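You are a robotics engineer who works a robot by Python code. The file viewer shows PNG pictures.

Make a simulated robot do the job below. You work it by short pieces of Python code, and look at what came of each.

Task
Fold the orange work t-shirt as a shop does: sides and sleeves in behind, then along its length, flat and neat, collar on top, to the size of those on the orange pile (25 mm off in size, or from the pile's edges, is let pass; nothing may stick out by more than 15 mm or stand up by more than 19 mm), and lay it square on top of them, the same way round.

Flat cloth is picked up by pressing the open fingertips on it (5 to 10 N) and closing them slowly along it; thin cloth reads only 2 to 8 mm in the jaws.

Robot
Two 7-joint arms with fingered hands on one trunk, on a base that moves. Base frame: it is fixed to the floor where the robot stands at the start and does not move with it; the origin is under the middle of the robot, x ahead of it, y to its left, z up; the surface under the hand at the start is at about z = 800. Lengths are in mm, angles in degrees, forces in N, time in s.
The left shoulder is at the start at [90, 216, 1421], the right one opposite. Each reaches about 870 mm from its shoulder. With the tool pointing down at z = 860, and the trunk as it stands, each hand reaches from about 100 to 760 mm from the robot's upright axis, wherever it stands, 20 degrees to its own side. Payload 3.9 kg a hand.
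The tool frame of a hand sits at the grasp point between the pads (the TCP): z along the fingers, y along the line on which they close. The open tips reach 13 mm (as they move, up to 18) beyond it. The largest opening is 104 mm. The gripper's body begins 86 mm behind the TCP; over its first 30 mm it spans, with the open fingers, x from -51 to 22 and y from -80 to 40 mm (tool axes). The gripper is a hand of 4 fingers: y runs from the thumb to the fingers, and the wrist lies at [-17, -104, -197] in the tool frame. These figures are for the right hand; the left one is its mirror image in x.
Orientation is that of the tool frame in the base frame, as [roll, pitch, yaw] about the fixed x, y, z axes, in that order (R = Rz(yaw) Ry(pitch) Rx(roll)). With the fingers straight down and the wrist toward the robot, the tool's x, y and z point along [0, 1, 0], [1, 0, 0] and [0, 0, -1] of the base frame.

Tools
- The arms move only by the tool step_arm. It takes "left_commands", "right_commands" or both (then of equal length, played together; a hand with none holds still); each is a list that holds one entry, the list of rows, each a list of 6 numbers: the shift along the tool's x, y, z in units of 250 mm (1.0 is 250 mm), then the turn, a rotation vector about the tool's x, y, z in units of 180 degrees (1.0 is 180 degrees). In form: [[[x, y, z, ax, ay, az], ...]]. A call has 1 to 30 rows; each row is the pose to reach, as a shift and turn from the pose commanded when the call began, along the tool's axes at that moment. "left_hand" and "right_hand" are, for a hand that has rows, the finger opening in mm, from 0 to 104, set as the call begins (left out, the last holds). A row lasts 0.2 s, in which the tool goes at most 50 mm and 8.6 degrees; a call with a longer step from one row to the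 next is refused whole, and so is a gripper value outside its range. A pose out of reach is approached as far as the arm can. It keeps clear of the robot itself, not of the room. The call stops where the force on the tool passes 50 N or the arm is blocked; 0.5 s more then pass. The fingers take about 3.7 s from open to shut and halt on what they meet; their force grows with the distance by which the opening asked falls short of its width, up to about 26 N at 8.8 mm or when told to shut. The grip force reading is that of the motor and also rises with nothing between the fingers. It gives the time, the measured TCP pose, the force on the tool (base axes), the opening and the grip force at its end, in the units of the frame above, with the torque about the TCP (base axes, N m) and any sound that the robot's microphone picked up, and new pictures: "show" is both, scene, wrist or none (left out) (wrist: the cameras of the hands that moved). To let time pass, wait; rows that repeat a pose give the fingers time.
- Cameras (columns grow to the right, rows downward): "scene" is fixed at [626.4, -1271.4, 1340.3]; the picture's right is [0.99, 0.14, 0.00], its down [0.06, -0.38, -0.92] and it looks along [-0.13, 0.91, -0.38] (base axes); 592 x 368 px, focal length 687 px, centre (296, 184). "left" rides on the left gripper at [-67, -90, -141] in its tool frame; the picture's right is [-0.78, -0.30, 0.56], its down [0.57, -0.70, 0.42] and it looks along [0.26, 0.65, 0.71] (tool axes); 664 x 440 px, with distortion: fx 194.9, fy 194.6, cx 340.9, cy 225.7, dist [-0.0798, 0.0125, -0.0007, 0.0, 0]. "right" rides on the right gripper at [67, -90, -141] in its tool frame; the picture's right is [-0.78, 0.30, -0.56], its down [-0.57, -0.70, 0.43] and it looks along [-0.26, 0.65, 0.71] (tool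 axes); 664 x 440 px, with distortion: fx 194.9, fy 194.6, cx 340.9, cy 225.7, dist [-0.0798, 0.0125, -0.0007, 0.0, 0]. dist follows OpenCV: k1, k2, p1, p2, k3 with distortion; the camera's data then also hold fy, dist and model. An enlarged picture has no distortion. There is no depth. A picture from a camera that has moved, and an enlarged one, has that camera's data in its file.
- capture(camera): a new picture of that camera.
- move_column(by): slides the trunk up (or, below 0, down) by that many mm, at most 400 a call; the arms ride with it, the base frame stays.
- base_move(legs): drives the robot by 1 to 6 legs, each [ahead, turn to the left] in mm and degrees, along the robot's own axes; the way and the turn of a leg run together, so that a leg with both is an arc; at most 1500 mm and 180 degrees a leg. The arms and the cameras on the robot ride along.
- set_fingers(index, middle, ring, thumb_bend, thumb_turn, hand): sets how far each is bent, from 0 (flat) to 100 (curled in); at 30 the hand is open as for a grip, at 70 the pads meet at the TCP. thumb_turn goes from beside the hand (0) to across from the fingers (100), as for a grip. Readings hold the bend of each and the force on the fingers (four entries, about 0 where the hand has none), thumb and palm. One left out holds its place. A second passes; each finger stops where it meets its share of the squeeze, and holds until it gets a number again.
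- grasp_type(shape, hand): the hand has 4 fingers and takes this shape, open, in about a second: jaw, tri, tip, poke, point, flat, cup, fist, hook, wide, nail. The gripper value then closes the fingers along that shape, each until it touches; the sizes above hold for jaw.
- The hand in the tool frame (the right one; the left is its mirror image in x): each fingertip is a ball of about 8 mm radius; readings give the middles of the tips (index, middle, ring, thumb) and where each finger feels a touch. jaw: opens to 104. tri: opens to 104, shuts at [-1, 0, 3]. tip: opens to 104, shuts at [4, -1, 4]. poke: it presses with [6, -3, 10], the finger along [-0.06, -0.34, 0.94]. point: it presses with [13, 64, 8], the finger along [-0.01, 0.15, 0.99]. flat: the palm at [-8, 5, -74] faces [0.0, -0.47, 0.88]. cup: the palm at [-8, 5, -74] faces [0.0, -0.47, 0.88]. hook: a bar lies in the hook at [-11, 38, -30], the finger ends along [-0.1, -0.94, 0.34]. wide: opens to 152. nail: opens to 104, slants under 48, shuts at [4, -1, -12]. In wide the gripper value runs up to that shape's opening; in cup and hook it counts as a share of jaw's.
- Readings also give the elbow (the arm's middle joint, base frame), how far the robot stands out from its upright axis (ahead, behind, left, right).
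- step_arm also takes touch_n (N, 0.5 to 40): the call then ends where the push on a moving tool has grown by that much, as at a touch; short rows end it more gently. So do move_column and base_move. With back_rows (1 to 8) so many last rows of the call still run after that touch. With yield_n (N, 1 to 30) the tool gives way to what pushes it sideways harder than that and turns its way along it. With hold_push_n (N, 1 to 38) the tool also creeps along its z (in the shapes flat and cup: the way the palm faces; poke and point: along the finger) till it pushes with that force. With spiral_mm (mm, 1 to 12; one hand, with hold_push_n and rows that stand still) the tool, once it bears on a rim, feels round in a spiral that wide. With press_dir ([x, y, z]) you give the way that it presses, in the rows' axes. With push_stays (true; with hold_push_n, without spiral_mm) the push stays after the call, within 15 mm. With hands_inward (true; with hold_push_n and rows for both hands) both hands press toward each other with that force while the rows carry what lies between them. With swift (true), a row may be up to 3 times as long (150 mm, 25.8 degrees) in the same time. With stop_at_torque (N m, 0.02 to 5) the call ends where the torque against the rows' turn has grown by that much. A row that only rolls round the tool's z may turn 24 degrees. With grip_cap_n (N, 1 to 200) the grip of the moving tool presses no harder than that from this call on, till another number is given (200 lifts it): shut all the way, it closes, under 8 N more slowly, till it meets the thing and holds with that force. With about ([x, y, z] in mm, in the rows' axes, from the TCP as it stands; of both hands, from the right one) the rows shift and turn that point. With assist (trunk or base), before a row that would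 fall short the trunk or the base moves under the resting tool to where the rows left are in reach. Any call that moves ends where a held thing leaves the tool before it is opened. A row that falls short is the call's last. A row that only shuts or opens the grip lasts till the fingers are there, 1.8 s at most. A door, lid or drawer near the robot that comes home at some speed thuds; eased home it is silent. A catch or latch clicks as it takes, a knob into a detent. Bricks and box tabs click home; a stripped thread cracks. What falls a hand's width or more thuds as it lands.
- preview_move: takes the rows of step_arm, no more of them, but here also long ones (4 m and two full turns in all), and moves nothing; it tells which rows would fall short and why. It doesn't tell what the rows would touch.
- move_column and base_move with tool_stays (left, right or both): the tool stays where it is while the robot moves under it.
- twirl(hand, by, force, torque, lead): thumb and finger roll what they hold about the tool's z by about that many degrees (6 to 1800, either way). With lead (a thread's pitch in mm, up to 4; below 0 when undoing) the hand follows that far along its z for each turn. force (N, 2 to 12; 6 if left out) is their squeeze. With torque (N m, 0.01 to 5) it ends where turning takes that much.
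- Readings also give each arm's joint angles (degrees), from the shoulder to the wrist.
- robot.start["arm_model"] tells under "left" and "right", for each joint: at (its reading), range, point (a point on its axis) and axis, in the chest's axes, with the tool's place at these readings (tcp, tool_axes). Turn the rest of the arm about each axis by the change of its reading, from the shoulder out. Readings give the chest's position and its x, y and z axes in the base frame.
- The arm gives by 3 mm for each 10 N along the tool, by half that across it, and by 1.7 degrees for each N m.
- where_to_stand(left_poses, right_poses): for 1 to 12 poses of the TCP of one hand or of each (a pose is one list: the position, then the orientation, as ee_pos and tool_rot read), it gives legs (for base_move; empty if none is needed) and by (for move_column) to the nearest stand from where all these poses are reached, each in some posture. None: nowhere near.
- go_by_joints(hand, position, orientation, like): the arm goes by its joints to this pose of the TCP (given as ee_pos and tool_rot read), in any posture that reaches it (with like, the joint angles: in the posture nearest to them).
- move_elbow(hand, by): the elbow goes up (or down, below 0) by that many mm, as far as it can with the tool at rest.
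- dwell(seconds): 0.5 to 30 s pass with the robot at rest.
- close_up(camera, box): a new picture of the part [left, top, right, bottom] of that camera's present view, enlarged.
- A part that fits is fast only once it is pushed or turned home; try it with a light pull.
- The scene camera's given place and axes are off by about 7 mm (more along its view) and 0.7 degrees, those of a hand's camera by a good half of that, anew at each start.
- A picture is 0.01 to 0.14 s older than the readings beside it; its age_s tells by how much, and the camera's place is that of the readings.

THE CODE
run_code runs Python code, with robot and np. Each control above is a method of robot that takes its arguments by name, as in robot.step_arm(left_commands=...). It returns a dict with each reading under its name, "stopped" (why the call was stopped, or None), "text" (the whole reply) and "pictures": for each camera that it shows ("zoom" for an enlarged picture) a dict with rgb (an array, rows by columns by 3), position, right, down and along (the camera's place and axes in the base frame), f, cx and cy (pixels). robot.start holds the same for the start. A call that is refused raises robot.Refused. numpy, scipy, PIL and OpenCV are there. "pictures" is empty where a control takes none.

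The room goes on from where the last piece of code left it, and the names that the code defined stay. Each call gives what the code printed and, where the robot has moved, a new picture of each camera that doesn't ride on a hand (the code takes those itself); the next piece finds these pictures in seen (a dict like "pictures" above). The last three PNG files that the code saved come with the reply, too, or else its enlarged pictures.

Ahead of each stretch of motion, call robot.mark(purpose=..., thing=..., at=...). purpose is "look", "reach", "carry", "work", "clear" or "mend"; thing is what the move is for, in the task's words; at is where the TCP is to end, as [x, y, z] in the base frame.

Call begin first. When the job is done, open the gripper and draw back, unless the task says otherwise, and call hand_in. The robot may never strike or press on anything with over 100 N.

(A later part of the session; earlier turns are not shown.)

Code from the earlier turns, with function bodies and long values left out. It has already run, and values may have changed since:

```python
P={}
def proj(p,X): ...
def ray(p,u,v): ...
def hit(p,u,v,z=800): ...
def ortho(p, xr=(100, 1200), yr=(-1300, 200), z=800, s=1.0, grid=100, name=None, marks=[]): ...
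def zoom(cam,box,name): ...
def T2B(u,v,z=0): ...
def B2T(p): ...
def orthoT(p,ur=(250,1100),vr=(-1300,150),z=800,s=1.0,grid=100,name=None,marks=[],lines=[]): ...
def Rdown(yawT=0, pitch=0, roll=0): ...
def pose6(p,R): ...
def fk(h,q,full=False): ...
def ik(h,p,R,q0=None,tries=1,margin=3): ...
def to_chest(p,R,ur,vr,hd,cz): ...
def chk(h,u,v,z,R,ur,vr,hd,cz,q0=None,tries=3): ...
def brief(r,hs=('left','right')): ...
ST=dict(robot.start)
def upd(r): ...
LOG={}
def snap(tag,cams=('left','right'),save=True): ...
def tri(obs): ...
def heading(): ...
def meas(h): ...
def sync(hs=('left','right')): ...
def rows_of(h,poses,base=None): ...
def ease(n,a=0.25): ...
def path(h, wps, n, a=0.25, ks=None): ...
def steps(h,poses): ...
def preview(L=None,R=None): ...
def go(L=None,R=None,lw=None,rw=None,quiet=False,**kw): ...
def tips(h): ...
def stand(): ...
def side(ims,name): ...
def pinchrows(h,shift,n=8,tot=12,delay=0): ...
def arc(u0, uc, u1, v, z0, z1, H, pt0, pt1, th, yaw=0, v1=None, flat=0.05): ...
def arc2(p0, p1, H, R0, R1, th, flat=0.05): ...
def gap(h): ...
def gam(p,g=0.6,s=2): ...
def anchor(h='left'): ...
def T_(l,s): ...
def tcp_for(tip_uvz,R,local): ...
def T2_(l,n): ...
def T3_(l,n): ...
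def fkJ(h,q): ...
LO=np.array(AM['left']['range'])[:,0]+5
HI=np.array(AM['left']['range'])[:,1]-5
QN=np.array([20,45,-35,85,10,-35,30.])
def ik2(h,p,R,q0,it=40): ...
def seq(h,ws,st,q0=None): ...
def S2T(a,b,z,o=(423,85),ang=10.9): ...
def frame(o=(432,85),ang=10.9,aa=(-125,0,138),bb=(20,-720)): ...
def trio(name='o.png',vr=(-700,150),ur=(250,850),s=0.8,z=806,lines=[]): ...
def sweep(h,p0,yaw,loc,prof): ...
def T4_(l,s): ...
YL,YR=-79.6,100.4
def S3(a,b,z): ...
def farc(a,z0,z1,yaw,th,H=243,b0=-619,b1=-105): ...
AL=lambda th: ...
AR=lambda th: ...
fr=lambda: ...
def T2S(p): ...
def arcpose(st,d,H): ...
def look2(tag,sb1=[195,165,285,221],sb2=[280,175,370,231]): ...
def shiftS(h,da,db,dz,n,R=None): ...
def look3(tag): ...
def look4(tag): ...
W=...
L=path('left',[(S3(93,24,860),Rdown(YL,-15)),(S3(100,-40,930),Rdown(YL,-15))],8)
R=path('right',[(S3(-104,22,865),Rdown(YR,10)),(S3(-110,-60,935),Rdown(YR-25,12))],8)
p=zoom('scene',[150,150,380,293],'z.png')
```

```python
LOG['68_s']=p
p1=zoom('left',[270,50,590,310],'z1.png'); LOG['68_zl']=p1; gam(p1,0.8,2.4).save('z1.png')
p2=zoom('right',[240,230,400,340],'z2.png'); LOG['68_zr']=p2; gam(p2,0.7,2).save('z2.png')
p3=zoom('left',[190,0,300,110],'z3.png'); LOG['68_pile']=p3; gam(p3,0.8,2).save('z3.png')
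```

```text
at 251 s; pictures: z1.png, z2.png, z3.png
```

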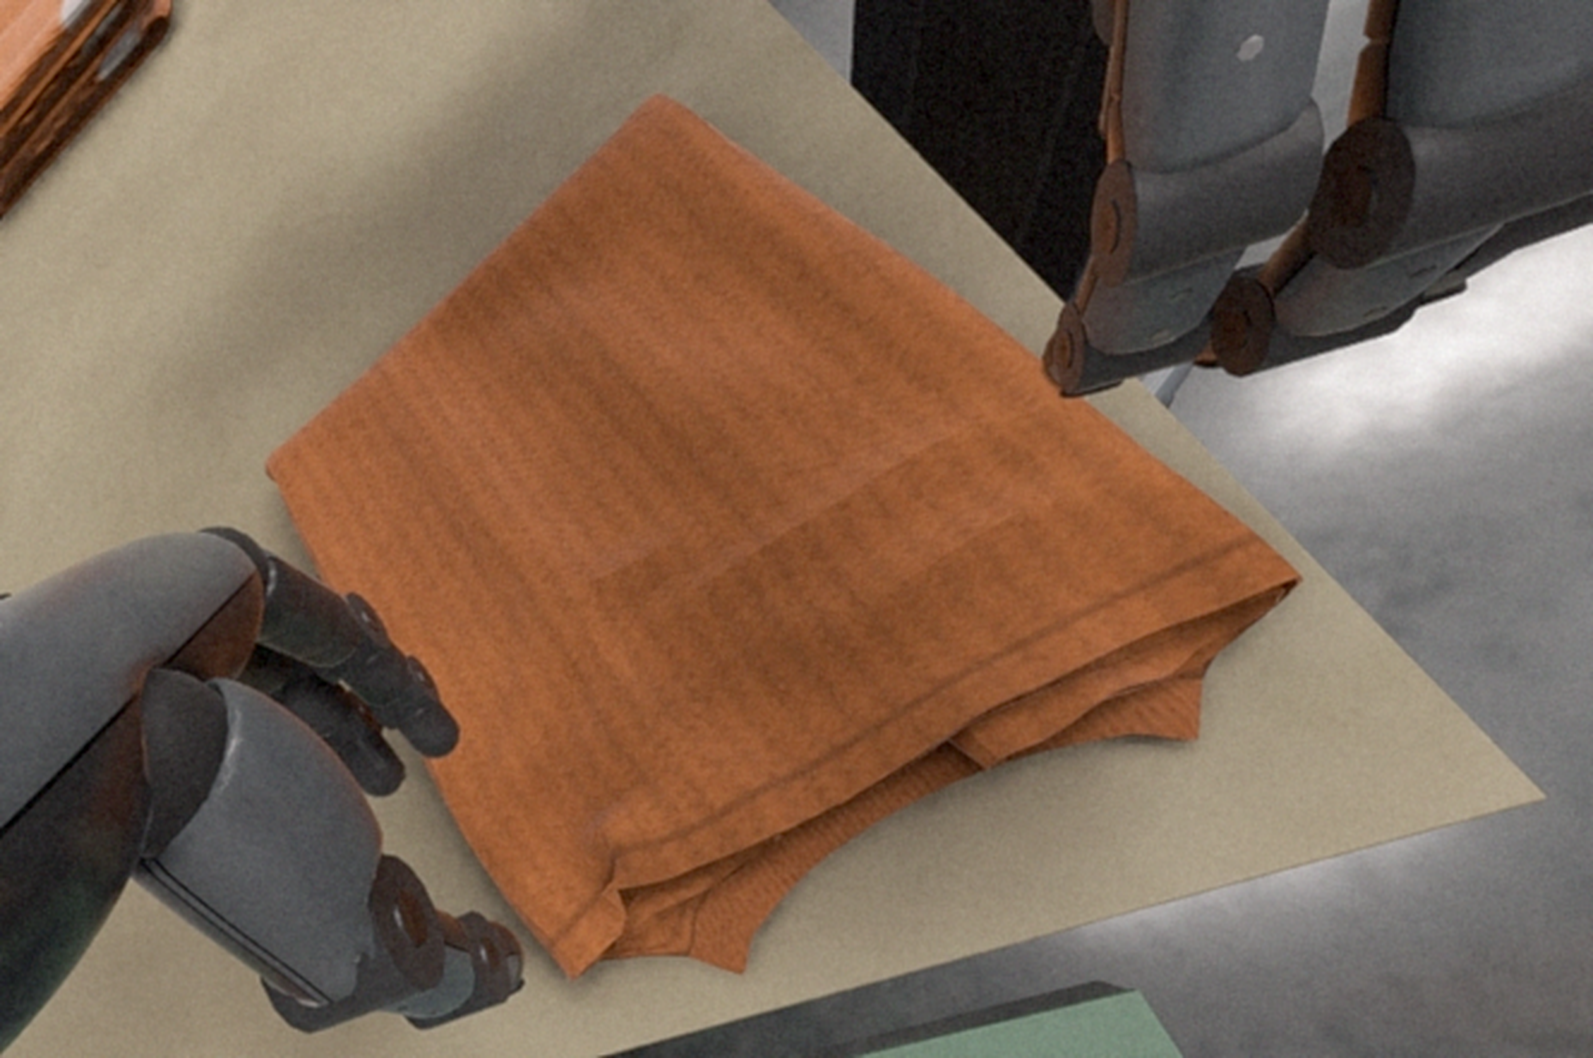

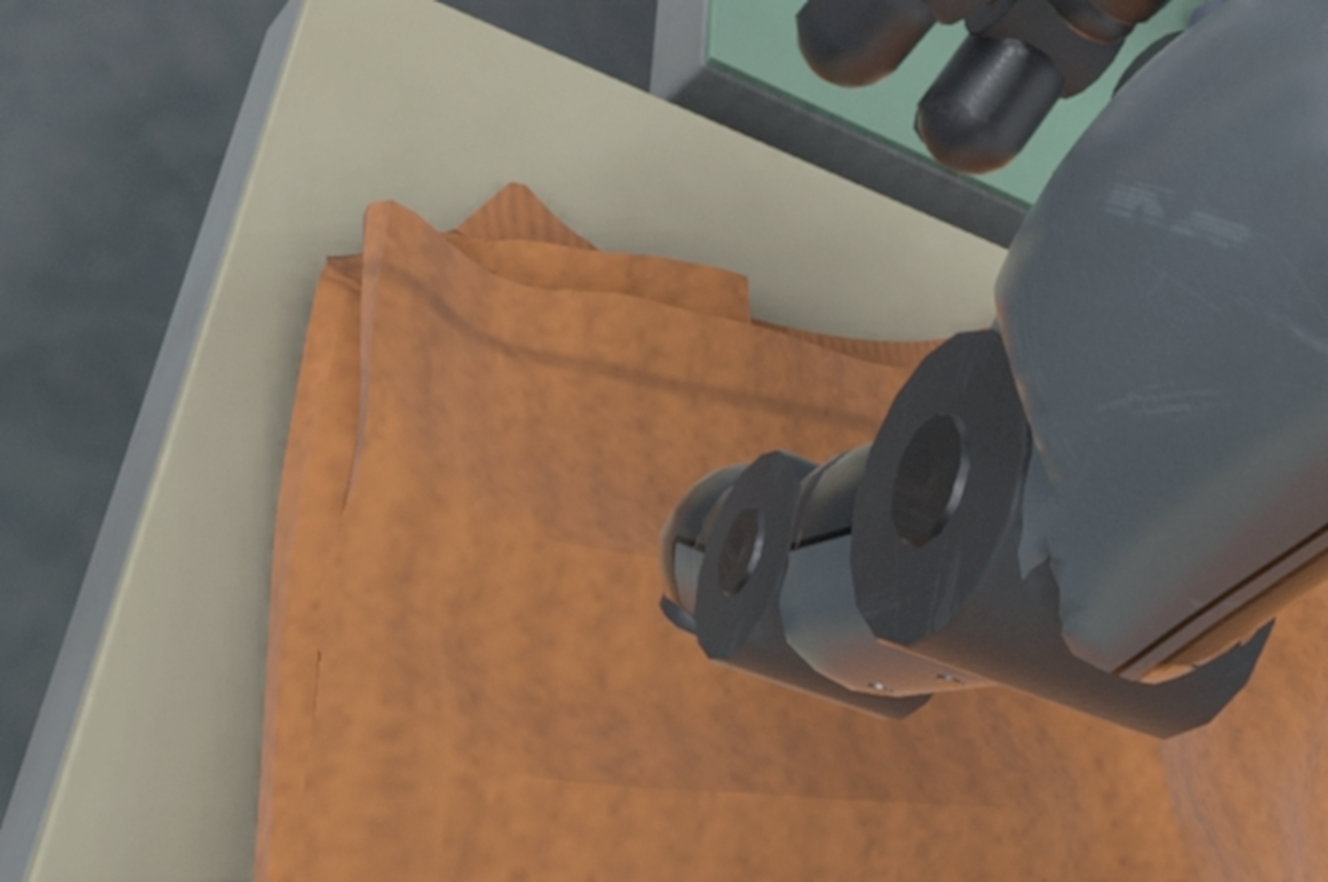

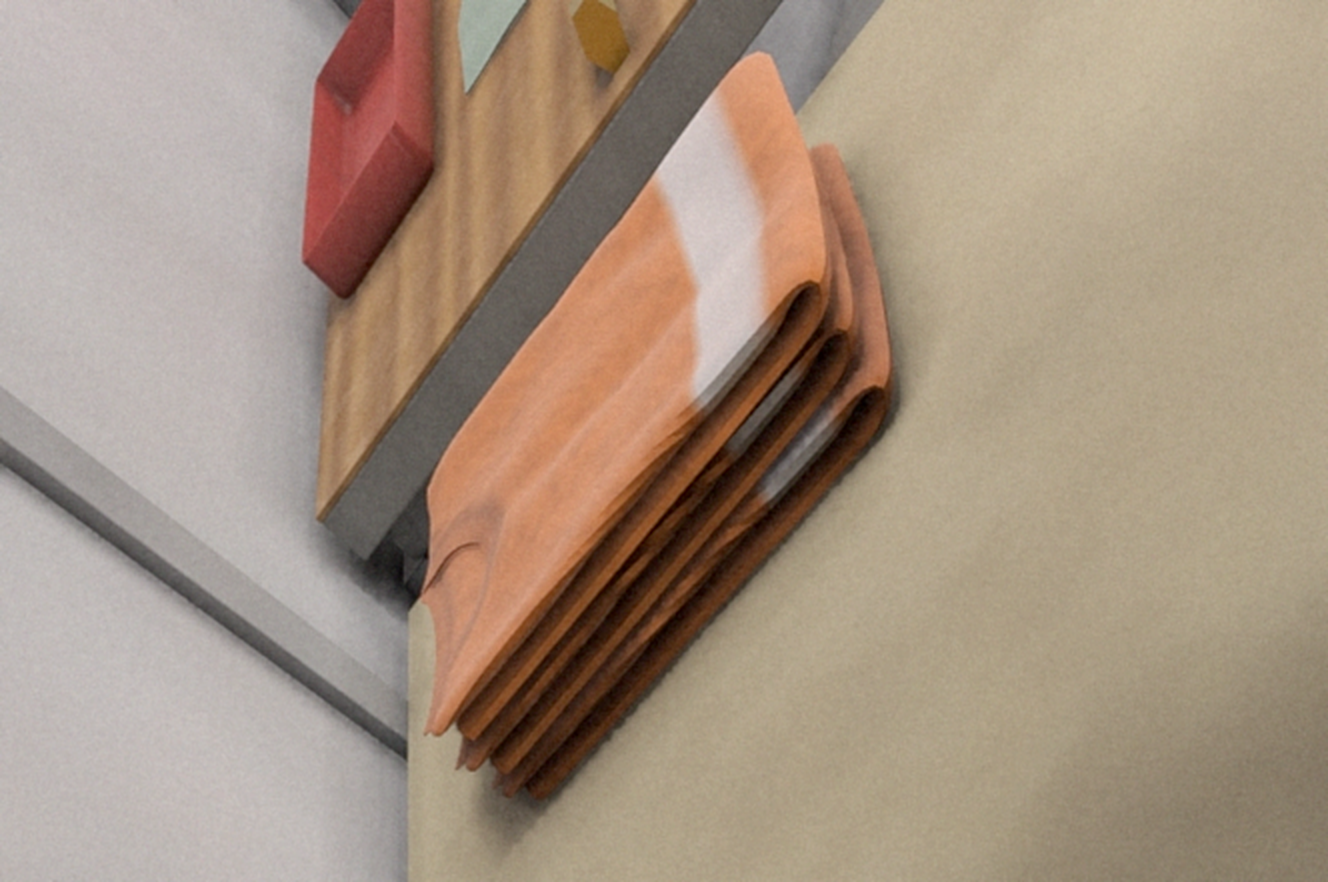

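```python
k=2.4;ks=2.5
for nm,obs in [('near collar tip',[('68_zl',1197/k,740/k),('68_zr',515/2,183/2)]),
 ('near hem corner',[('68_zl',1298/k,577/k),('68_zr',380/2,202/2),('68_s',562/ks,186/ks)]),
 ('near hem corner lr',[('68_zl',1298/k,577/k),('68_zr',380/2,202/2)]),
 ('near flap hem',[('68_zl',985/k,770/k),('68_zr',747/2,277/2)]),
 ('far hem corner',[('68_zl',573/k,978/k),('68_s',1320/ks,273/ks)]),
 ('far fold top',[('68_zl',267/k,467/k),('68_s',1152/ks,722/ks)]),
 ('near fold top',[('68_zl',660/k,95/k),('68_s',110/ks,650/ks)]),
 ]:
    X,e=tri(obs); print(nm,X,T2S(X),e)
for nm,(x,y) in {'far collar tip':(742,973),'near collar tip':(1197,740),'neck mid':(900,800)}.items():
    print(nm,T2S(B2T(hit(LOG['68_zl'],x/k,y/k,800))))
for nm,(x,y,z) in {'far fold bottom':(1155,856,808),'near fold bottom':(112,722,810),'mid':(620,815,808),'far apex':(1143,800,817),'near apex':(98,690,817)}.items():
    X=B2T(hit(LOG['68_s'],x/ks,y/ks,z)); print(nm,X.round(),T2S(X))
print([T2S(B2T(hit(LOG['68_zl'],x/k,y/k,797))) for x,y in [(1545,797)]],B2T(hit(LOG['68_zl'],1545/k,797/k,797)),B2T(hit(LOG['68_s'],620/ks,173/ks,800)))
```

```text
near collar tip [350.1  75.1 811.1] [-84.2  23.1 811.1] [0.3, 0.3]
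near hem corner [321.1  48.4 827.8] [-117.4    1.8  827.8] [5.1, 3.4, 7.4]
near hem corner lr [317.2  45.7 829.9] [-1.217e+02 -2.000e-01  8.299e+02] [0.6, 0.6]
near flap hem [401.8  64.4 823. ] [-35.1   3.6 823. ] [0.1, 0.1]
far hem corner [555.6  87.6 820.4] [ 1.204e+02 -3.000e-01  8.204e+02] [6.6, 6.6]
far fold top [ 616.9 -207.   833.9] [ 129.6 -301.1  833.9] [5.2, 5.2]
near fold top [ 366.2 -260.6  827.9] [-126.6 -310.3  827.9] [3.3, 3.3]
far collar tip [ 62.9  23.  800. ]
near collar tip [-89.   23.8 800. ]
neck mid [-15.   -1.6 800. ]
far fold bottom [ 629. -220.  808.] [ 139.  -315.9  808. ]
near fold bottom [ 372. -266.  810.] [-121.6 -317.1  810. ]
mid [ 506. -253.  808.] [  12.1 -327.4  808. ]
far apex [ 622. -212.  817.] [ 134.1 -306.5  817. ]
near apex [ 368. -265.  817.] [-125.9 -314.5  817. ]
[array([-132.9,   71.7,  797. ])] [293.6566699  114.55500905 797.        ] [308.1083105  126.26582388 800.        ]
at 251 s; pictures: none, as the robot has not moved
```

```python
def hitv(p,u,v,vv):
    d=B2T(ray(p,u,v)); o=B2T(p['position']); return (o+d*(vv-o[1])/d[1]).round(0)
pp=LOG['68_pile']; print(B2T(pp['position']))
for nm,(x,y) in {'apex':(824,292),'stripe0':(772,315),'stripe1':(700,405),'shoulder':(437,735),'tip?':(428,735),'hem':(467,738),'2nd apex':(852,335),'2nd sh':(470,770),'3rd apex':(889,392),'3rd sh':(508,797),'3rd hem':(535,798)}.items():
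    print(nm,hitv(pp,x/2,y/2,-783))
for kk in ['31_pile','34_pile','2_zl','2_zr','1_zl','1_zr']:
    print(kk,B2T(LOG[kk]['position']).round(),LOG[kk]['rgb'].shape,LOG[kk]['f'])
side([gam(LOG['31_pile'],0.8,1.4),gam(LOG['34_pile'],0.8,1.4)],'z1.png')
side([gam(LOG['2_zl'],0.8,1.4),gam(LOG['2_zr'],0.8,1.4)],'z2.png')
side([gam(LOG['1_zl'],0.8,1.4),gam(LOG['1_zr'],0.8,1.4)],'z3.png')
```

```text
[ 466.04300737   83.56078793 1088.9       ]
apex [ 607. -783.  843.]
stripe0 [ 633. -783.  851.]
stripe1 [ 687. -783.  850.]
shoulder [ 919. -783.  842.]
tip? [ 922. -783.  845.]
hem [ 909. -783.  832.]
2nd apex [ 608. -783.  826.]
2nd sh [ 923. -783.  823.]
3rd apex [ 610. -783.  801.]
3rd sh [ 922. -783.  802.]
3rd hem [ 912. -783.  793.]
31_pile [ 571. -456.  996.] (441, 664, 3) 556.5
34_pile [ 523. -195. 1201.] (441, 664, 3) 735.2
2_zl [ 478. -759. 1232.] (441, 664, 3) 508.9
2_zr [ 192. -872. 1163.] (441, 664, 3) 520.7
1_zl [ 203. -493. 1232.] (441, 664, 3) 916.9
1_zr [-104. -484. 1163.] (441, 664, 3) 721.9
at 251 s; pictures: z1.png, z2.png, z3.png
```

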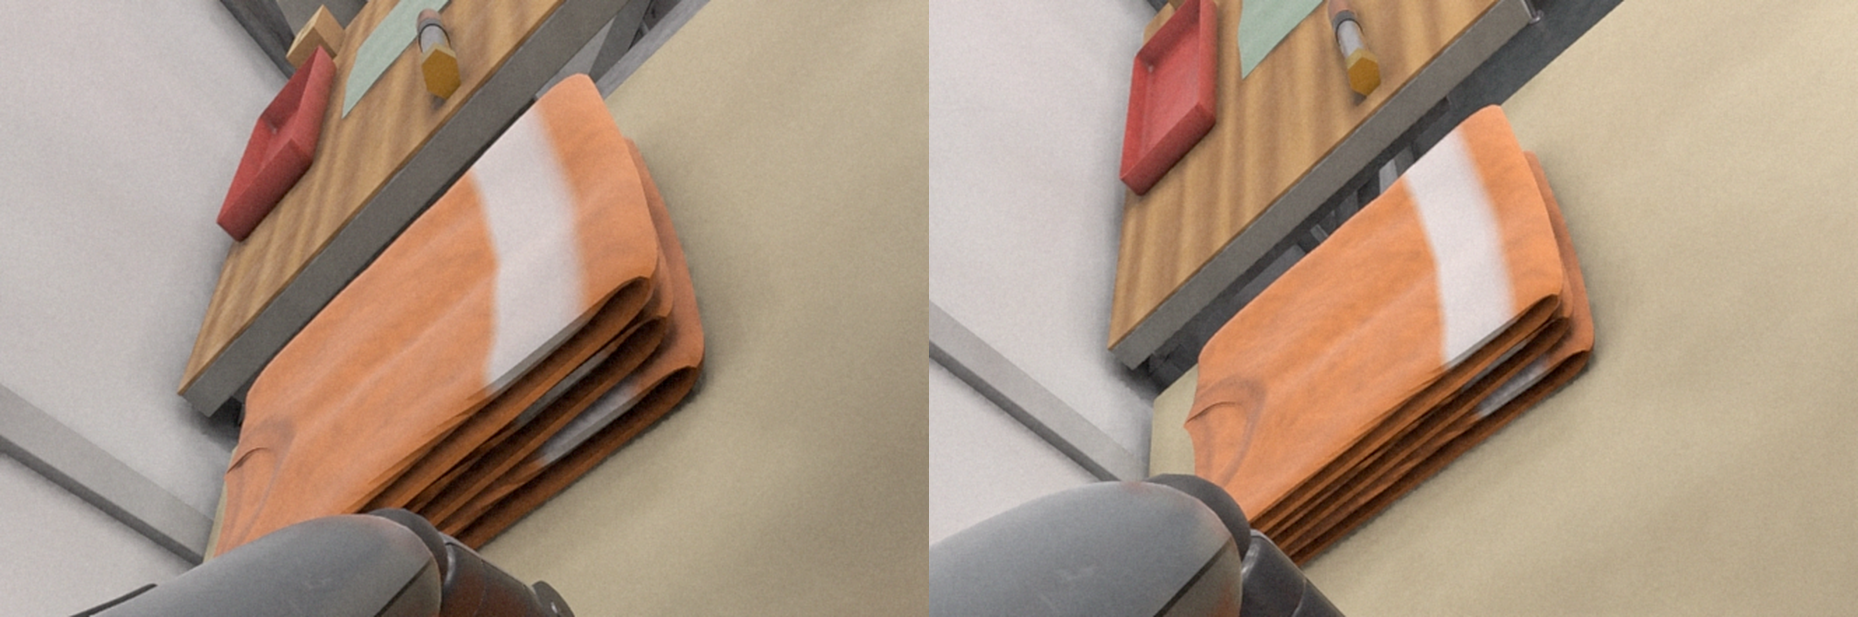

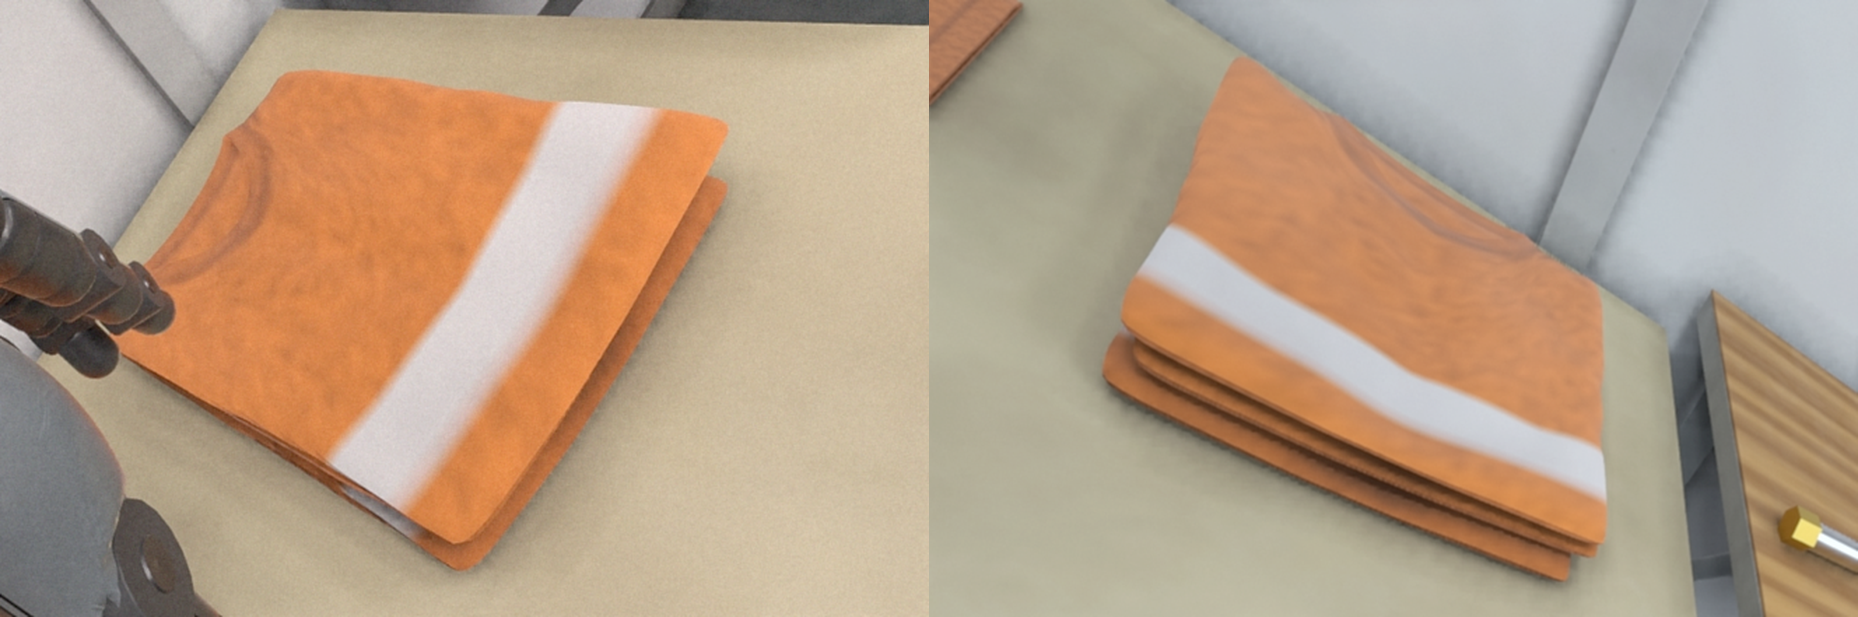

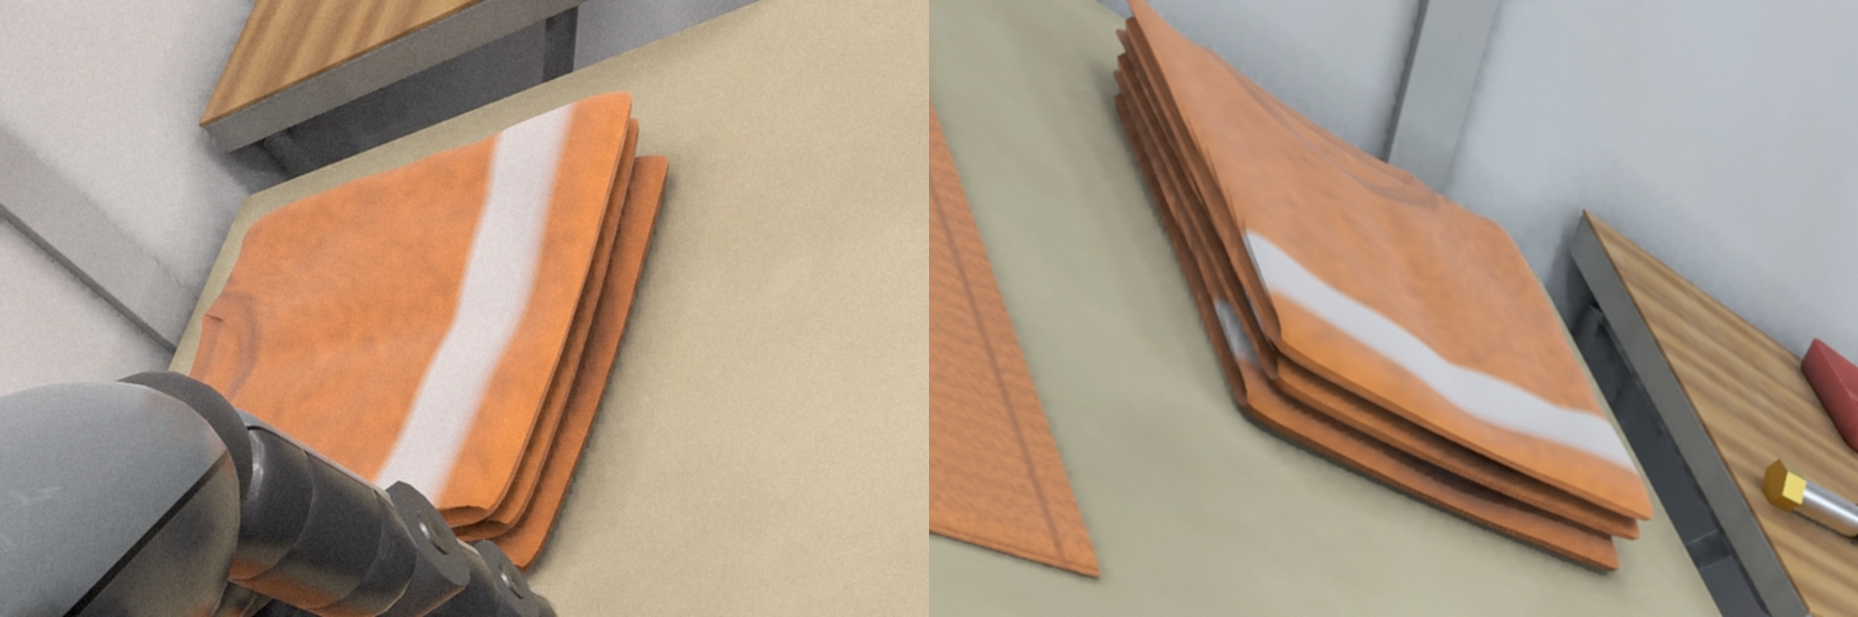

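```python
s=1.4
pts={'LN':[('68_pile',412,146),('31_pile',655/s,275/s),('34_pile',632/s,297/s),('2_zl',457/s,543/s),('2_zr',195/s,325/s),('1_zr',352/s,343/s)],
'LF':[('68_pile',215,367),('2_zr',309/s,57/s)],
'RF':[('2_zl',285/s,73/s),('2_zr',673/s,287/s),('1_zl',250/s,225/s),('1_zr',581/s,228/s),('31_pile',250/s,385/s),('34_pile',271/s,355/s),('68_pile',215,243)],
'RN':[('2_zl',727/s,125/s),('2_zr',677/s,541/s),('1_zl',630/s,95/s),('1_zr',722/s,517/s),('31_pile',585/s,75/s),('34_pile',570/s,106/s),('68_pile',384,27)],
'Rtip':[('2_zl',224/s,135/s),('1_zl',203/s,316/s),('31_pile',227/s,472/s),('34_pile',259/s,421/s),('68_pile',211,296)],
'Lstripe far':[('68_pile',350,203),('31_pile',487/s,385/s),('34_pile',518/s,362/s),('2_zl',328/s,459/s),('2_zr',245/s,226/s),('1_zr',319/s,231/s)],
'Lstripe near':[('68_pile',385,158),('31_pile',585/s,312/s),('34_pile',583/s,320/s),('2_zl',403/s,512/s),('2_zr',210/s,272/s),('1_zr',340/s,288/s)],
'Rstripe far':[('2_zl',558/s,102/s),('2_zr',672/s,447/s),('1_zl',497/s,135/s),('1_zr',673/s,415/s),('31_pile',470/s,175/s),('34_pile',478/s,176/s),('68_pile',327,91)],
}
for k_,o in pts.items(): print(k_,*tri(o))
for nm,(x,y,z) in {'stripe a':(1172,808,806),'stripe b':(1208,712,808)}.items():
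    X=B2T(hit(LOG['68_s'],x/ks,y/ks,z)); print(nm,X.round(),T2S(X))
p=zoom('scene',[310,225,370,292],'z.png'); gam(p,0.6,2).save('z.png'); LOG['72_s']=p
print([k for k in LOG.keys()])
```

```text
LN [ 604.6 -782.4  845.2] [2.8, 5.6, 4.3, 6.1, 3.4, 4.5]
LF [ 918.9 -777.1  848.6] [2.2, 2.2]
RF [  923.1 -1056.9   845.8] [1.7, 7.0, 1.8, 9.3, 8.6, 9.4, 2.0]
RN [  599.8 -1050.2   846.7] [4.4, 4.7, 1.0, 3.9, 7.2, 5.9, 1.0]
Rtip [ 954.  -993.9  830.2] [7.1, 4.2, 5.8, 7.2, 1.8]
Lstripe far [ 687.3 -786.4  852.5] [3.7, 5.3, 5.5, 5.5, 5.3, 5.7]
Lstripe near [ 634.4 -781.7  853.5] [1.6, 6.1, 4.4, 5.4, 5.2, 5.2]
Rstripe far [  688.5 -1045.5   852.8] [6.1, 5.2, 1.9, 7.5, 8.3, 8.5, 2.9]
stripe a [ 623. -194.  806.] [ 138.  -289.8  806. ]
stripe b [ 616. -150.  808.] [ 138.4 -245.   808. ]
['0_left', '0_right', '0_scene', '0_pilezoom', '1_left', '1_right', '1_zl', '1_zr', '2_left', '2_right', '2_zl', '2_zr', '3_left', '3_right', '4_left', '4_right', '5_left', '5_right', '5_scene', '6_left', '6_right', '7_left', '8_left', '8_right', '9_left', '9_zl', '9_zs', '10_zl', '10_zs', '10_left', '11_right', '12_left', '12_z', '13_left', '14_right', '14_scene', '15_left', '15_right', '16_left', '16_right', '17_left', '17_right', '17_zl', '17_zs', '17_zr', '18_zl', '18_zr', '18_zs', '19_left', '19_right', '20_left', '20_right', '20_zl', '20_zs', '21_left', '21_right', '22_left', '22_right', '23_left', '23_right', '24_left', '24_right', '25_left', '25_right', '25_zl', '25_zr', '25_zs', '26_zl', '26_zr', '27_left', '27_right', '27_zl', '27_zr', '28_zr', '28_zl', '29_right', '30_zs', '30_zl', '31_left', '31_right', '31_pile', '32_left', '32_right', '33_left', '33_right', '34_left', '34_right', '34_pile', '35_left', '35_right', '36_left', '36_right', '36_zs', '53_left', '53_right', '54_s1', '54_s2', '54_l',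 '54_r', '57_left', '57_right', '58_left', '58_right', '59_left', '59_right', '60_l', '60_r', '60_r2', '61_left', '61_right', '62_left', '62_right', '63_left', '63_right', '64_left', '64_right', '65_left', '65_right', '67_left', '67_right', '68_left', '68_right', '68_s', '68_zl', '68_zr', '68_pile', '72_s']
at 251 s; pictures: z.png
```

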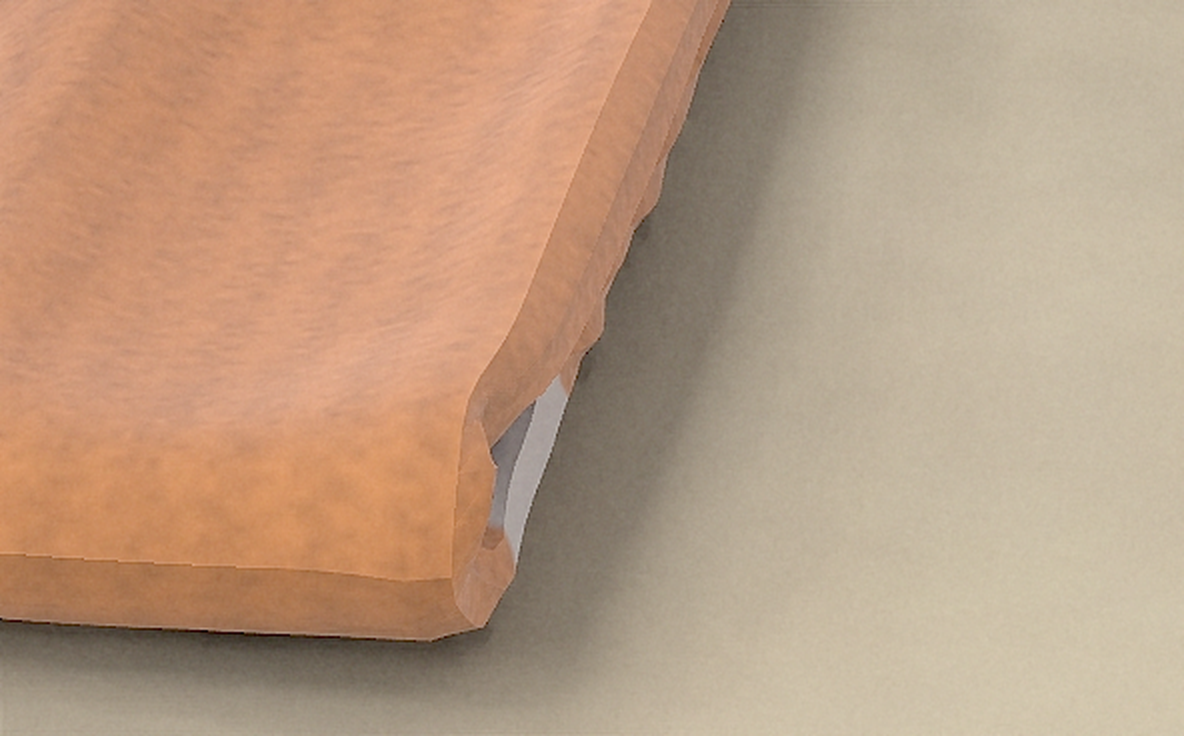

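```python
qR=np.array(ST['right_joint angles']); qL=np.array(ST['left_joint angles'])
def pair(c,yaw,pt,half=105):
    # c centre uvz ; yaw finger direction ; left is to the left of finger direction
    n=np.array([-np.sin(np.radians(yaw)),np.cos(np.radians(yaw)),0])
    R=Rdown(yaw,pt); return (tuple(np.array(c)+half*n),R),(tuple(np.array(c)-half*n),R)
c0=(495,-250,820)
for hd in (31,10,-10,-30):
    st=(156,-370,hd,1292)
    fw=np.array([np.cos(np.radians(hd)),np.sin(np.radians(hd))])
    cend=np.array([156,-370])+fw*480
    way=[pair(c0,-78,-42),pair((495,-200,950),-78,-20),pair((500,-170,1080),-78,0),pair((510,-170,1170),-70,10),pair((*(0.5*cend+0.5*np.array([510,-170])),1210),(-70+hd)/2,20),pair((*cend,1220),hd,30)]
    print('hd',hd)
    for h,i,q in (('left',0,QN),('right',1,QN)):
        o=seq(h,[w[i] for w in way],st,q)
        for x in o: print('  ',h[0],x)
```

```text
hd 31
   l (0, [54, -2, -79, 65, 50, -82, -29], [304.0, 146.0, -170.0], [450.0, -162.0, -256.0])
   l (0, [50, 19, -57, 96, 64, -88, -36], [320.0, 259.0, -161.0], [503.0, -39.0, -122.0])
   l (0, [50, 26, -35, 102, 84, -92, -40], [323.0, 294.0, -143.0], [547.0, 53.0, -15.0])
   l (0, [52, 27, -24, 104, 90, -92, -32], [328.0, 302.0, -131.0], [552.0, 100.0, 53.0])
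   l (0, [33, 43, -16, 133, 61, -75, 12], [247.0, 398.0, -158.0], [432.0, 200.0, 67.0])
   l (51, [7, -18, -33, 139, -44, -86, -1], [124.0, 117.0, -266.0], [295.0, 119.0, 32.0])
   r (0, [-47, -7, -44, 123, -25, -85, 127], [-118.0, -145.0, -215.0], [220.0, -83.0, -256.0])
   r (37, [-41, -18, -63, 120, -55, -110, 132], [-79.0, -93.0, -218.0], [233.0, 24.0, -137.0])
   r (133, [-58, -18, -84, 122, -90, -110, 125], [-132.0, -73.0, -161.0], [160.0, 68.0, -50.0])
   r (154, [-61, -18, -91, 123, -112, -110, 107], [-140.0, -68.0, -147.0], [133.0, 79.0, -2.0])
   r (83, [-61, -18, -87, 135, -117, -73, 63], [-139.0, -69.0, -149.0], [152.0, 15.0, 11.0])
   r (124, [-61, -18, -68, 139, -91, -26, 34], [-136.0, -73.0, -157.0], [192.0, -52.0, -61.0])
hd 10
   l (0, [46, 27, -74, 91, 50, -84, -15], [298.0, 301.0, -174.0], [478.0, 10.0, -256.0])
   l (0, [38, 51, -50, 117, 69, -80, -24], [255.0, 411.0, -133.0], [484.0, 144.0, -122.0])
   l (0, [32, 60, -23, 122, 96, -80, -34], [220.0, 453.0, -105.0], [492.0, 246.0, -15.0])
   l (0, [30, 59, -7, 122, 103, -82, -27], [213.0, 457.0, -107.0], [479.0, 291.0, 53.0])
   l (1, [27, 3, 6, 139, 36, -110, -9], [231.0, 227.0, -245.0], [385.0, 267.0, 67.0])
   l (51, [7, -18, -33, 139, -44, -86, -1], [124.0, 117.0, -266.0], [295.0, 119.0, 32.0])
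   r (0, [-35, -7, -54, 113, -24, -91, 123], [-74.0, -154.0, -246.0], [235.0, 1.0, -256.0])
   r (41, [-35, -18, -72, 109, -53, -110, 127], [-61.0, -95.0, -229.0], [203.0, 105.0, -139.0])
   r (130, [-56, -18, -92, 110, -91, -110, 119], [-130.0, -74.0, -164.0], [113.0, 138.0, -48.0])
   r (149, [-61, -18, -99, 111, -111, -110, 103], [-142.0, -68.0, -144.0], [82.0, 146.0, 2.0])
   r (81, [-61, -18, -90, 131, -115, -70, 60], [-140.0, -69.0, -148.0], [142.0, 43.0, 12.0])
   r (124, [-61, -18, -68, 139, -91, -26, 34], [-136.0, -73.0, -157.0], [192.0, -52.0, -61.0])
hd -10
   l (0, [31, 53, -65, 110, 50, -81, -5], [221.0, 423.0, -154.0], [446.0, 173.0, -256.0])
   l (0, [16, 85, -38, 133, 77, -61, -18], [134.0, 506.0, -31.0], [406.0, 300.0, -122.0])
   l (0, [47, 119, -55, 134, 138, -44, -57], [69.0, 485.0, 128.0], [378.0, 399.0, -15.0])
   l (0, [74, 130, -72, 132, 151, -50, -58], [11.0, 475.0, 127.0], [351.0, 438.0, 53.0])
   l (32, [22, 142, -14, 139, 159, -13, -23], [44.0, 407.0, 224.0], [353.0, 330.0, 80.0])
   l (146, [-6, 142, 9, 139, 159, 20, -11], [116.0, 399.0, 227.0], [367.0, 282.0, 14.0])
   r (0, [-27, -9, -64, 103, -21, -94, 118], [-40.0, -147.0, -260.0], [220.0, 81.0, -256.0])
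   r (43, [-31, -18, -83, 100, -49, -110, 123], [-51.0, -96.0, -234.0], [149.0, 167.0, -138.0])
   r (118, [-61, -18, -101, 98, -93, -110, 114], [-142.0, -68.0, -144.0], [47.0, 196.0, -34.0])
   r (136, [-61, -18, -106, 100, -109, -110, 98], [-145.0, -67.0, -141.0], [20.0, 194.0, 8.0])
   r (68, [-61, -18, -94, 126, -114, -70, 56], [-141.0, -68.0, -146.0], [127.0, 69.0, 19.0])
   r (124, [-61, -18, -68, 139, -91, -26, 34], [-136.0, -73.0, -157.0], [192.0, -52.0, -61.0])
hd -30
   l (0, [8, 77, -53, 123, 51, -68, 4], [113.0, 498.0, -85.0], [360.0, 315.0, -256.0])
   l (0, [-21, 141, -41, 138, 32, 8, 42], [135.0, 424.0, 198.0], [278.0, 421.0, -122.0])
   l (31, [58, 142, -105, 125, -25, 46, 81], [-37.0, 443.0, 149.0], [246.0, 507.0, -38.0])
   l (81, [58, 142, -97, 118, -16, 56, 87], [-34.0, 442.0, 152.0], [266.0, 544.0, 14.0])
   l (37, [96, 142, -96, 139, -65, 35, 167], [-49.0, 465.0, 80.0], [274.0, 351.0, 83.0])
   l (48, [-61, 141, 68, 139, 36, -70, 109], [217.0, 413.0, 152.0], [340.0, 98.0, 59.0])
   r (0, [-22, -12, -74, 93, -19, -95, 111], [-21.0, -131.0, -262.0], [179.0, 152.0, -256.0])
   r (42, [-30, -18, -94, 93, -46, -110, 117], [-53.0, -95.0, -233.0], [76.0, 208.0, -134.0])
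   r (96, [-61, -18, -109, 87, -92, -110, 108], [-145.0, -67.0, -140.0], [-25.0, 234.0, -29.0])
   r (114, [-61, -18, -114, 89, -106, -110, 93], [-147.0, -68.0, -137.0], [-51.0, 224.0, 15.0])
   r (45, [-61, -18, -100, 123, -111, -72, 50], [-143.0, -68.0, -143.0], [106.0, 89.0, 33.0])
   r (124, [-61, -18, -68, 139, -91, -26, 34], [-136.0, -73.0, -157.0], [192.0, -52.0, -61.0])
at 251 s; pictures: none, as the robot has not moved
```

```python
def seq2(h,ws,sts,q0):
    q=q0; out=[]
    for (p,R),st in zip(ws,sts):
        pc,Rc=to_chest(T2B(*p),R,*st); e,q,pts=ik2(h,pc,Rc,q); out.append((round(e),q.round().astype(int).tolist(),round(float(np.min(np.minimum(q-LO,HI-q))))))
    return out
res=[]
for d,H in [(-200,0),(-280,0),(-360,0),(-200,-20),(-280,-20),(-360,-20),(-200,-40),(-280,-40),(-360,-40)]:
    u,v,hd,cz=arcpose(stand(),d,H)
    fw=np.array([np.cos(np.radians(hd)),np.sin(np.radians(hd))]); cend=np.array([u,v])+fw*620
    c1=np.array([505,-215])
    way=[pair((495,-290,900),-78,-42),pair(c0,-78,-42),pair((500,-225,920),-78,-22),pair((*c1,1020),-78,0),pair((*c1,1215),-78,0),pair((*(0.5*cend+0.5*c1),1220),(-78+hd)/2,15),pair((*cend,1220),hd,25)]
    sts=[(u,v,hd,1292)]*4+[(u,v,hd,1487)]*3
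    oL=seq2('left',[w[0] for w in way],sts,QN); oR=seq2('right',[w[1] for w in way],sts,QN)
    print((d,H),np.round([u,v,hd]),'L',[(o[0],o[2]) for o in oL],'R',[(o[0],o[2]) for o in oR]); res.append((oL,oR))
for ur in (150,190):
    way=[pair((930,-916,1220),0,30),pair((930,-916,1160),0,30),pair((800,-916,1030),0,40),pair((615,-916,880),0,55),pair((560,-916,890),0,55)]
    for cz in (1487,1400):
        sts=[(ur,-916,0,cz)]*5
        print(ur,cz,seq2('left',[w[0] for w in way],sts,QN))
```

```text
(-200, 0) [ -16. -472.   31.] L [(51, 0), (72, 0), (34, 0), (25, 0), (25, 0), (0, 52), (0, 29)] R [(0, 0), (0, 1), (45, 0), (139, 0), (139, 0), (0, 0), (0, 29)]
(-280, 0) [ -85. -513.   31.] L [(98, 0), (117, 0), (90, 0), (83, 0), (83, 0), (0, 40), (0, 30)] R [(0, 2), (0, 3), (27, 0), (188, 0), (188, 0), (243, 0), (119, 0)]
(-360, 0) [-154. -554.   31.] L [(150, 0), (172, 0), (147, 0), (142, 0), (142, 0), (0, 29), (0, 30)] R [(0, 6), (0, 8), (0, 3), (77, 0), (77, 0), (0, 4), (0, 29)]
(-200, -20) [ -30. -440.   11.] L [(3, 0), (20, 0), (0, 24), (0, 20), (0, 20), (0, 43), (0, 30)] R [(0, 0), (0, 0), (38, 0), (136, 0), (136, 0), (0, 0), (0, 29)]
(-280, -20) [-105. -468.   11.] L [(53, 0), (72, 0), (39, 0), (29, 0), (29, 0), (0, 52), (0, 29)] R [(0, 0), (0, 0), (6, 0), (0, 0), (0, 0), (0, 0), (0, 27)]
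(-360, -20) [-179. -496.   11.] L [(108, 0), (127, 0), (97, 0), (89, 0), (89, 0), (0, 47), (0, 29)] R [(0, 2), (0, 3), (12, 0), (41, 0), (41, 0), (0, 0), (0, 27)]
(-200, -40) [ -37. -406.   -9.] L [(0, 25), (0, 33), (0, 30), (0, 29), (0, 27), (0, 29), (0, 29)] R [(0, 0), (0, 0), (0, 0), (7, 0), (7, 0), (0, 0), (0, 27)]
(-280, -40) [-114. -421.   -9.] L [(7, 0), (24, 0), (0, 18), (0, 20), (0, 20), (0, 39), (0, 30)] R [(0, 0), (0, 0), (1, 0), (47, 0), (47, 0), (0, 0), (0, 27)]
(-360, -40) [-191. -435.   -9.] L [(60, 0), (79, 0), (46, 0), (36, 0), (36, 0), (0, 48), (0, 29)] R [(0, 0), (37, 0), (100, 0), (149, 0), (149, 0), (0, 0), (0, 27)]
150 1487 [(0, [38, 16, -32, 72, -14, -44, 54], 34), (0, [36, 14, -33, 63, -23, -36, 61], 32), (0, [23, 28, -58, 67, -65, -41, 120], 42), (0, [19, 13, -98, 30, -72, -80, 162], 5), (0, [15, 19, -97, 43, -76, -85, 156], 11)]
150 1400 [(0, [45, 22, -33, 81, -4, -55, 50], 40), (0, [41, 20, -35, 75, -10, -48, 55], 38), (0, [12, 21, -38, 84, -56, -36, 88], 39), (0, [12, 31, -79, 67, -86, -74, 143], 24), (0, [8, 35, -83, 74, -86, -80, 140], 27)]
190 1487 [(0, [32, 18, -33, 83, -16, -49, 53], 36), (0, [29, 16, -34, 75, -24, -41, 60], 34), (0, [17, 30, -57, 75, -66, -44, 117], 48), (0, [16, 16, -97, 36, -75, -84, 160], 7), (0, [11, 21, -97, 46, -78, -89, 155], 12)]
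190 1400 [(0, [39, 24, -33, 91, -6, -60, 50], 42), (0, [34, 22, -35, 87, -12, -53, 55], 40), (0, [5, 23, -39, 92, -58, -38, 86], 41), (0, [7, 32, -78, 70, -89, -76, 141], 26), (0, [4, 36, -83, 77, -89, -82, 139], 28)]
at 251 s; pictures: none, as the robot has not moved
```

```python
print('neighbour corner',tri([('68_pile',319/2,517/2),('31_pile',180/s,393/s),('34_pile',181/s,348/s),('2_zr',783/s,292/s),('1_zl',202/s,124/s),('1_zr',656/s,210/s)]))
print('tray top corner',tri([('68_pile',304/2,261/2),('31_pile',218/s,222/s),('34_pile',192/s,178/s)]))
print('neighbour front corner',B2T(hit(LOG['34_pile'],(1530-929)/s,0/s,870)))
print(LO,HI)
def drive(st,legs):
    for d,H in legs: st=arcpose(st,d,H)
    return st
for legs in [[(-200,-40)],[(-200,-60)],[(-180,-80)],[(0,-40),(-200,-20)],[(0,-50),(-220,-25)],[(0,-60),(-260,-20)]]:
    u,v,hd,cz=drive(stand(),legs)
    fw=np.array([np.cos(np.radians(hd)),np.sin(np.radians(hd))]); cend=np.array([u,v])+fw*600
    c1=np.array([505,-215])
    way=[pair((495,-290,900),-78,-42),pair(c0,-78,-42),pair((500,-225,920),-78,-22),pair((*c1,1020),-78,0),pair((*c1,1215),-78,0),pair((*(0.5*cend+0.5*c1),1220),(-78+hd)/2,15),pair((*cend,1220),hd,25)]
    sts=[(u,v,hd,1292)]*4+[(u,v,hd,1487)]*3
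    oL=seq2('left',[w[0] for w in way],sts,QN); oR=seq2('right',[w[1] for w in way],sts,QN)
    print(legs,np.round([u,v,hd]),'L',[(o[0],o[2]) for o in oL],'R',[(o[0],o[2]) for o in oR]); print('    R',oR[1][1],oR[3][1],' L',oL[1][1],oL[3][1])
```

```text
neighbour corner (array([ 1051.4, -1192. ,   848.4]), [1.9, 9.6, 8.1, 7.0, 2.3, 9.2])
tray top corner (array([ 1021.2, -1468.3,   873. ]), [7.4, 5.1, 2.4])
neighbour front corner [  541.5550561  -1091.13857242   870.        ]
[ -61.  -18. -142.   25. -159. -110. -167.] [165. 142. 142. 139. 159. 110. 167.]
[(-200, -40)] [ -37. -406.   -9.] L [(0, 25), (0, 33), (0, 30), (0, 29), (0, 27), (0, 27), (0, 25)] R [(0, 0), (0, 0), (0, 0), (7, 0), (7, 0), (0, 0), (0, 23)]
    R [18, -18, -49, 71, 6, -92, 126] [100, -18, -86, 62, 87, -110, 166]  L [48, 32, -57, 58, 58, -77, -37] [32, 55, -16, 87, 89, -81, -50]
[(-200, -60)] [ -35. -372.  -29.] L [(0, 30), (0, 37), (0, 40), (0, 35), (0, 30), (0, 14), (0, 25)] R [(0, 0), (0, 0), (40, 0), (89, 0), (89, 0), (0, 0), (0, 23)]
    R [44, -18, -77, 61, 41, -81, 134] [125, -18, -91, 70, 103, -89, 166]  L [29, 60, -50, 82, 65, -73, -24] [-8, 68, 15, 102, 96, -75, -47]
[(-180, -80)] [  -8. -343.  -49.] L [(0, 29), (0, 38), (0, 23), (0, 0), (0, 0), (0, 0), (247, 0)] R [(0, 0), (77, 0), (83, 0), (93, 0), (93, 0), (0, 0), (0, 23)]
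    R [50, -18, -92, 67, 52, -80, 136] [143, -18, -81, 90, 102, -75, 162]  L [-3, 86, -38, 101, 75, -56, -11] [85, 142, -115, 113, 137, -46, -69]
[(0, -40), (-200, -20)] [ -32. -304.  -29.] L [(0, 26), (0, 33), (0, 39), (0, 33), (0, 33), (0, 15), (0, 25)] R [(0, 0), (0, 0), (0, 0), (14, 0), (14, 0), (0, 0), (0, 23)]
    R [23, -18, -57, 68, 14, -91, 115] [97, -18, -84, 76, 76, -110, 159]  L [34, 52, -52, 79, 62, -77, -19] [-1, 71, 5, 106, 94, -68, -38]
[(0, -50), (-220, -25)] [ -30. -255.  -44.] L [(0, 31), (0, 38), (0, 30), (0, 14), (0, 15), (4, 0), (339, 0)] R [(0, 0), (0, 0), (4, 0), (51, 0), (51, 0), (0, 0), (0, 23)]
    R [40, -18, -74, 62, 37, -85, 116] [106, -18, -85, 81, 78, -101, 158]  L [20, 67, -45, 89, 66, -72, -11] [49, 121, -77, 113, 145, -33, -61]
[(0, -60), (-260, -20)] [ -45. -206.  -49.] L [(0, 30), (0, 38), (0, 33), (0, 25), (0, 25), (0, 7), (0, 25)] R [(0, 0), (0, 0), (4, 0), (49, 0), (49, 0), (0, 0), (0, 23)]
    R [53, -18, -80, 56, 53, -78, 113] [127, -18, -95, 78, 97, -84, 153]  L [20, 66, -43, 85, 67, -72, -10] [-25, 59, 31, 114, 85, -72, -31]
at 251 s; pictures: none, as the robot has not moved
```

```python
import time
t0=time.time(); out=[]
for u in (-120,-40,40):
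  for v in (-330,-230,-130,-30):
    for hd in (10,-10,-30,-50):
      way=[pair(c0,-78,-42),pair((500,-225,920),-78,-25),pair((505,-215,1020),-70,-10)]
      sts=[(u,v,hd,1292)]*3
      oL=seq2('left',[w[0] for w in way],sts,QN); 
      if max(o[0] for o in oL)>5: continue
      oR=seq2('right',[w[1] for w in way],sts,QN)
      out.append((max(o[0] for o in oL+oR),-min(o[2] for o in oL+oR),u,v,hd,oR[0][1],oR[2][1],oL[0][1],oL[2][1]))
out.sort()
for o in out[:14]: print(o)
print(time.time()-t0)
way=[pair(c0,-78,-42),pair((500,-225,920),-78,-25),pair((505,-215,1020),-70,-10)]
r=robot.where_to_stand(left_poses=[pose6(T2B(*w[0][0]),w[0][1]) for w in way],right_poses=[pose6(T2B(*w[1][0]),w[1][1]) for w in way]); print(r['text'])
```

```text
(0, 0, -40, -330, -30, [32, -18, -65, 63, 26, -87, 123], [97, -18, -83, 73, 75, -102, 149], [35, 58, -56, 80, 66, -73, -21], [-5, 80, 3, 107, 92, -67, -28])
(0, 0, -40, -130, -50, [39, -18, -59, 55, 31, -86, 97], [71, -13, -74, 82, 40, -110, 119], [30, 58, -49, 78, 66, -75, -7], [-20, 75, 16, 116, 79, -65, -5])
(0, 0, 40, -330, -30, [3, -18, -63, 80, -1, -95, 113], [89, -14, -82, 93, 72, -110, 162], [26, 66, -56, 100, 62, -72, -8], [35, 120, -58, 127, 118, -34, -31])
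(0, 0, 40, -230, -50, [13, -18, -67, 75, 10, -95, 101], [84, -15, -82, 96, 60, -110, 145], [8, 77, -44, 107, 65, -66, 4], [53, 137, -88, 137, 113, -26, -22])
(5, 0, -120, -230, -30, [46, -18, -51, 45, 32, -82, 108], [73, -17, -66, 63, 38, -110, 123], [61, 27, -76, 25, 85, -68, -39], [32, 66, -23, 87, 83, -73, -25])
(11, 0, -40, -30, -50, [40, -18, -41, 49, 20, -87, 81], [43, -18, -54, 79, -2, -110, 85], [43, 42, -52, 58, 64, -77, -9], [8, 77, -12, 111, 74, -64, 6])
(22, 0, 40, -30, -30, [8, 5, -33, 97, 14, -101, 85], [1, -18, -43, 112, -44, -110, 62], [52, 12, -53, 47, 49, -82, -9], [31, 42, -28, 112, 52, -85, 7])
(23, 0, -40, -230, -50, [67, -18, -95, 59, 73, -68, 122], [116, -18, -89, 78, 87, -83, 139], [17, 72, -45, 89, 71, -68, -9], [48, 126, -79, 118, 126, -32, -33])
(25, 0, 40, -30, -50, [21, -8, -44, 77, 14, -97, 80], [15, -18, -56, 99, -28, -110, 69], [35, 47, -52, 81, 60, -80, 6], [-3, 83, -8, 127, 69, -61, 20])
(34, 0, 40, -130, -10, [-10, 4, -29, 112, 4, -101, 95], [-14, -18, -47, 121, -57, -110, 72], [58, -7, -53, 31, 44, -79, -23], [37, 24, -30, 103, 49, -91, -9])
(40, 0, -120, -130, -50, [67, -18, -83, 40, 70, -67, 104], [107, -18, -92, 60, 81, -81, 121], [38, 42, -33, 45, 54, -79, -29], [1, 66, 10, 97, 74, -77, -18])
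(40, 0, 40, -130, -30, [3, -4, -42, 96, 4, -101, 91], [-4, -18, -58, 109, -46, -110, 75], [44, 35, -60, 77, 57, -82, -2], [21, 67, -25, 123, 68, -71, 6])
(43, 0, -120, -330, -30, [66, -18, -87, 44, 70, -67, 128], [118, -18, -100, 60, 102, -80, 141], [43, 37, -38, 43, 53, -78, -43], [19, 62, -1, 85, 78, -83, -37])
(44, 0, -40, -130, -30, [18, -10, -37, 77, 8, -97, 92], [19, -18, -49, 94, -28, -110, 84], [49, 20, -44, 46, 47, -82, -23], [26, 48, -15, 104, 61, -84, -10])
1.7870290279388428
legs: [[0.0, -45.0], [106.1, 0.0], [0.0, 45.0]]
by: 0.0
at 251 s; pictures: scene
```

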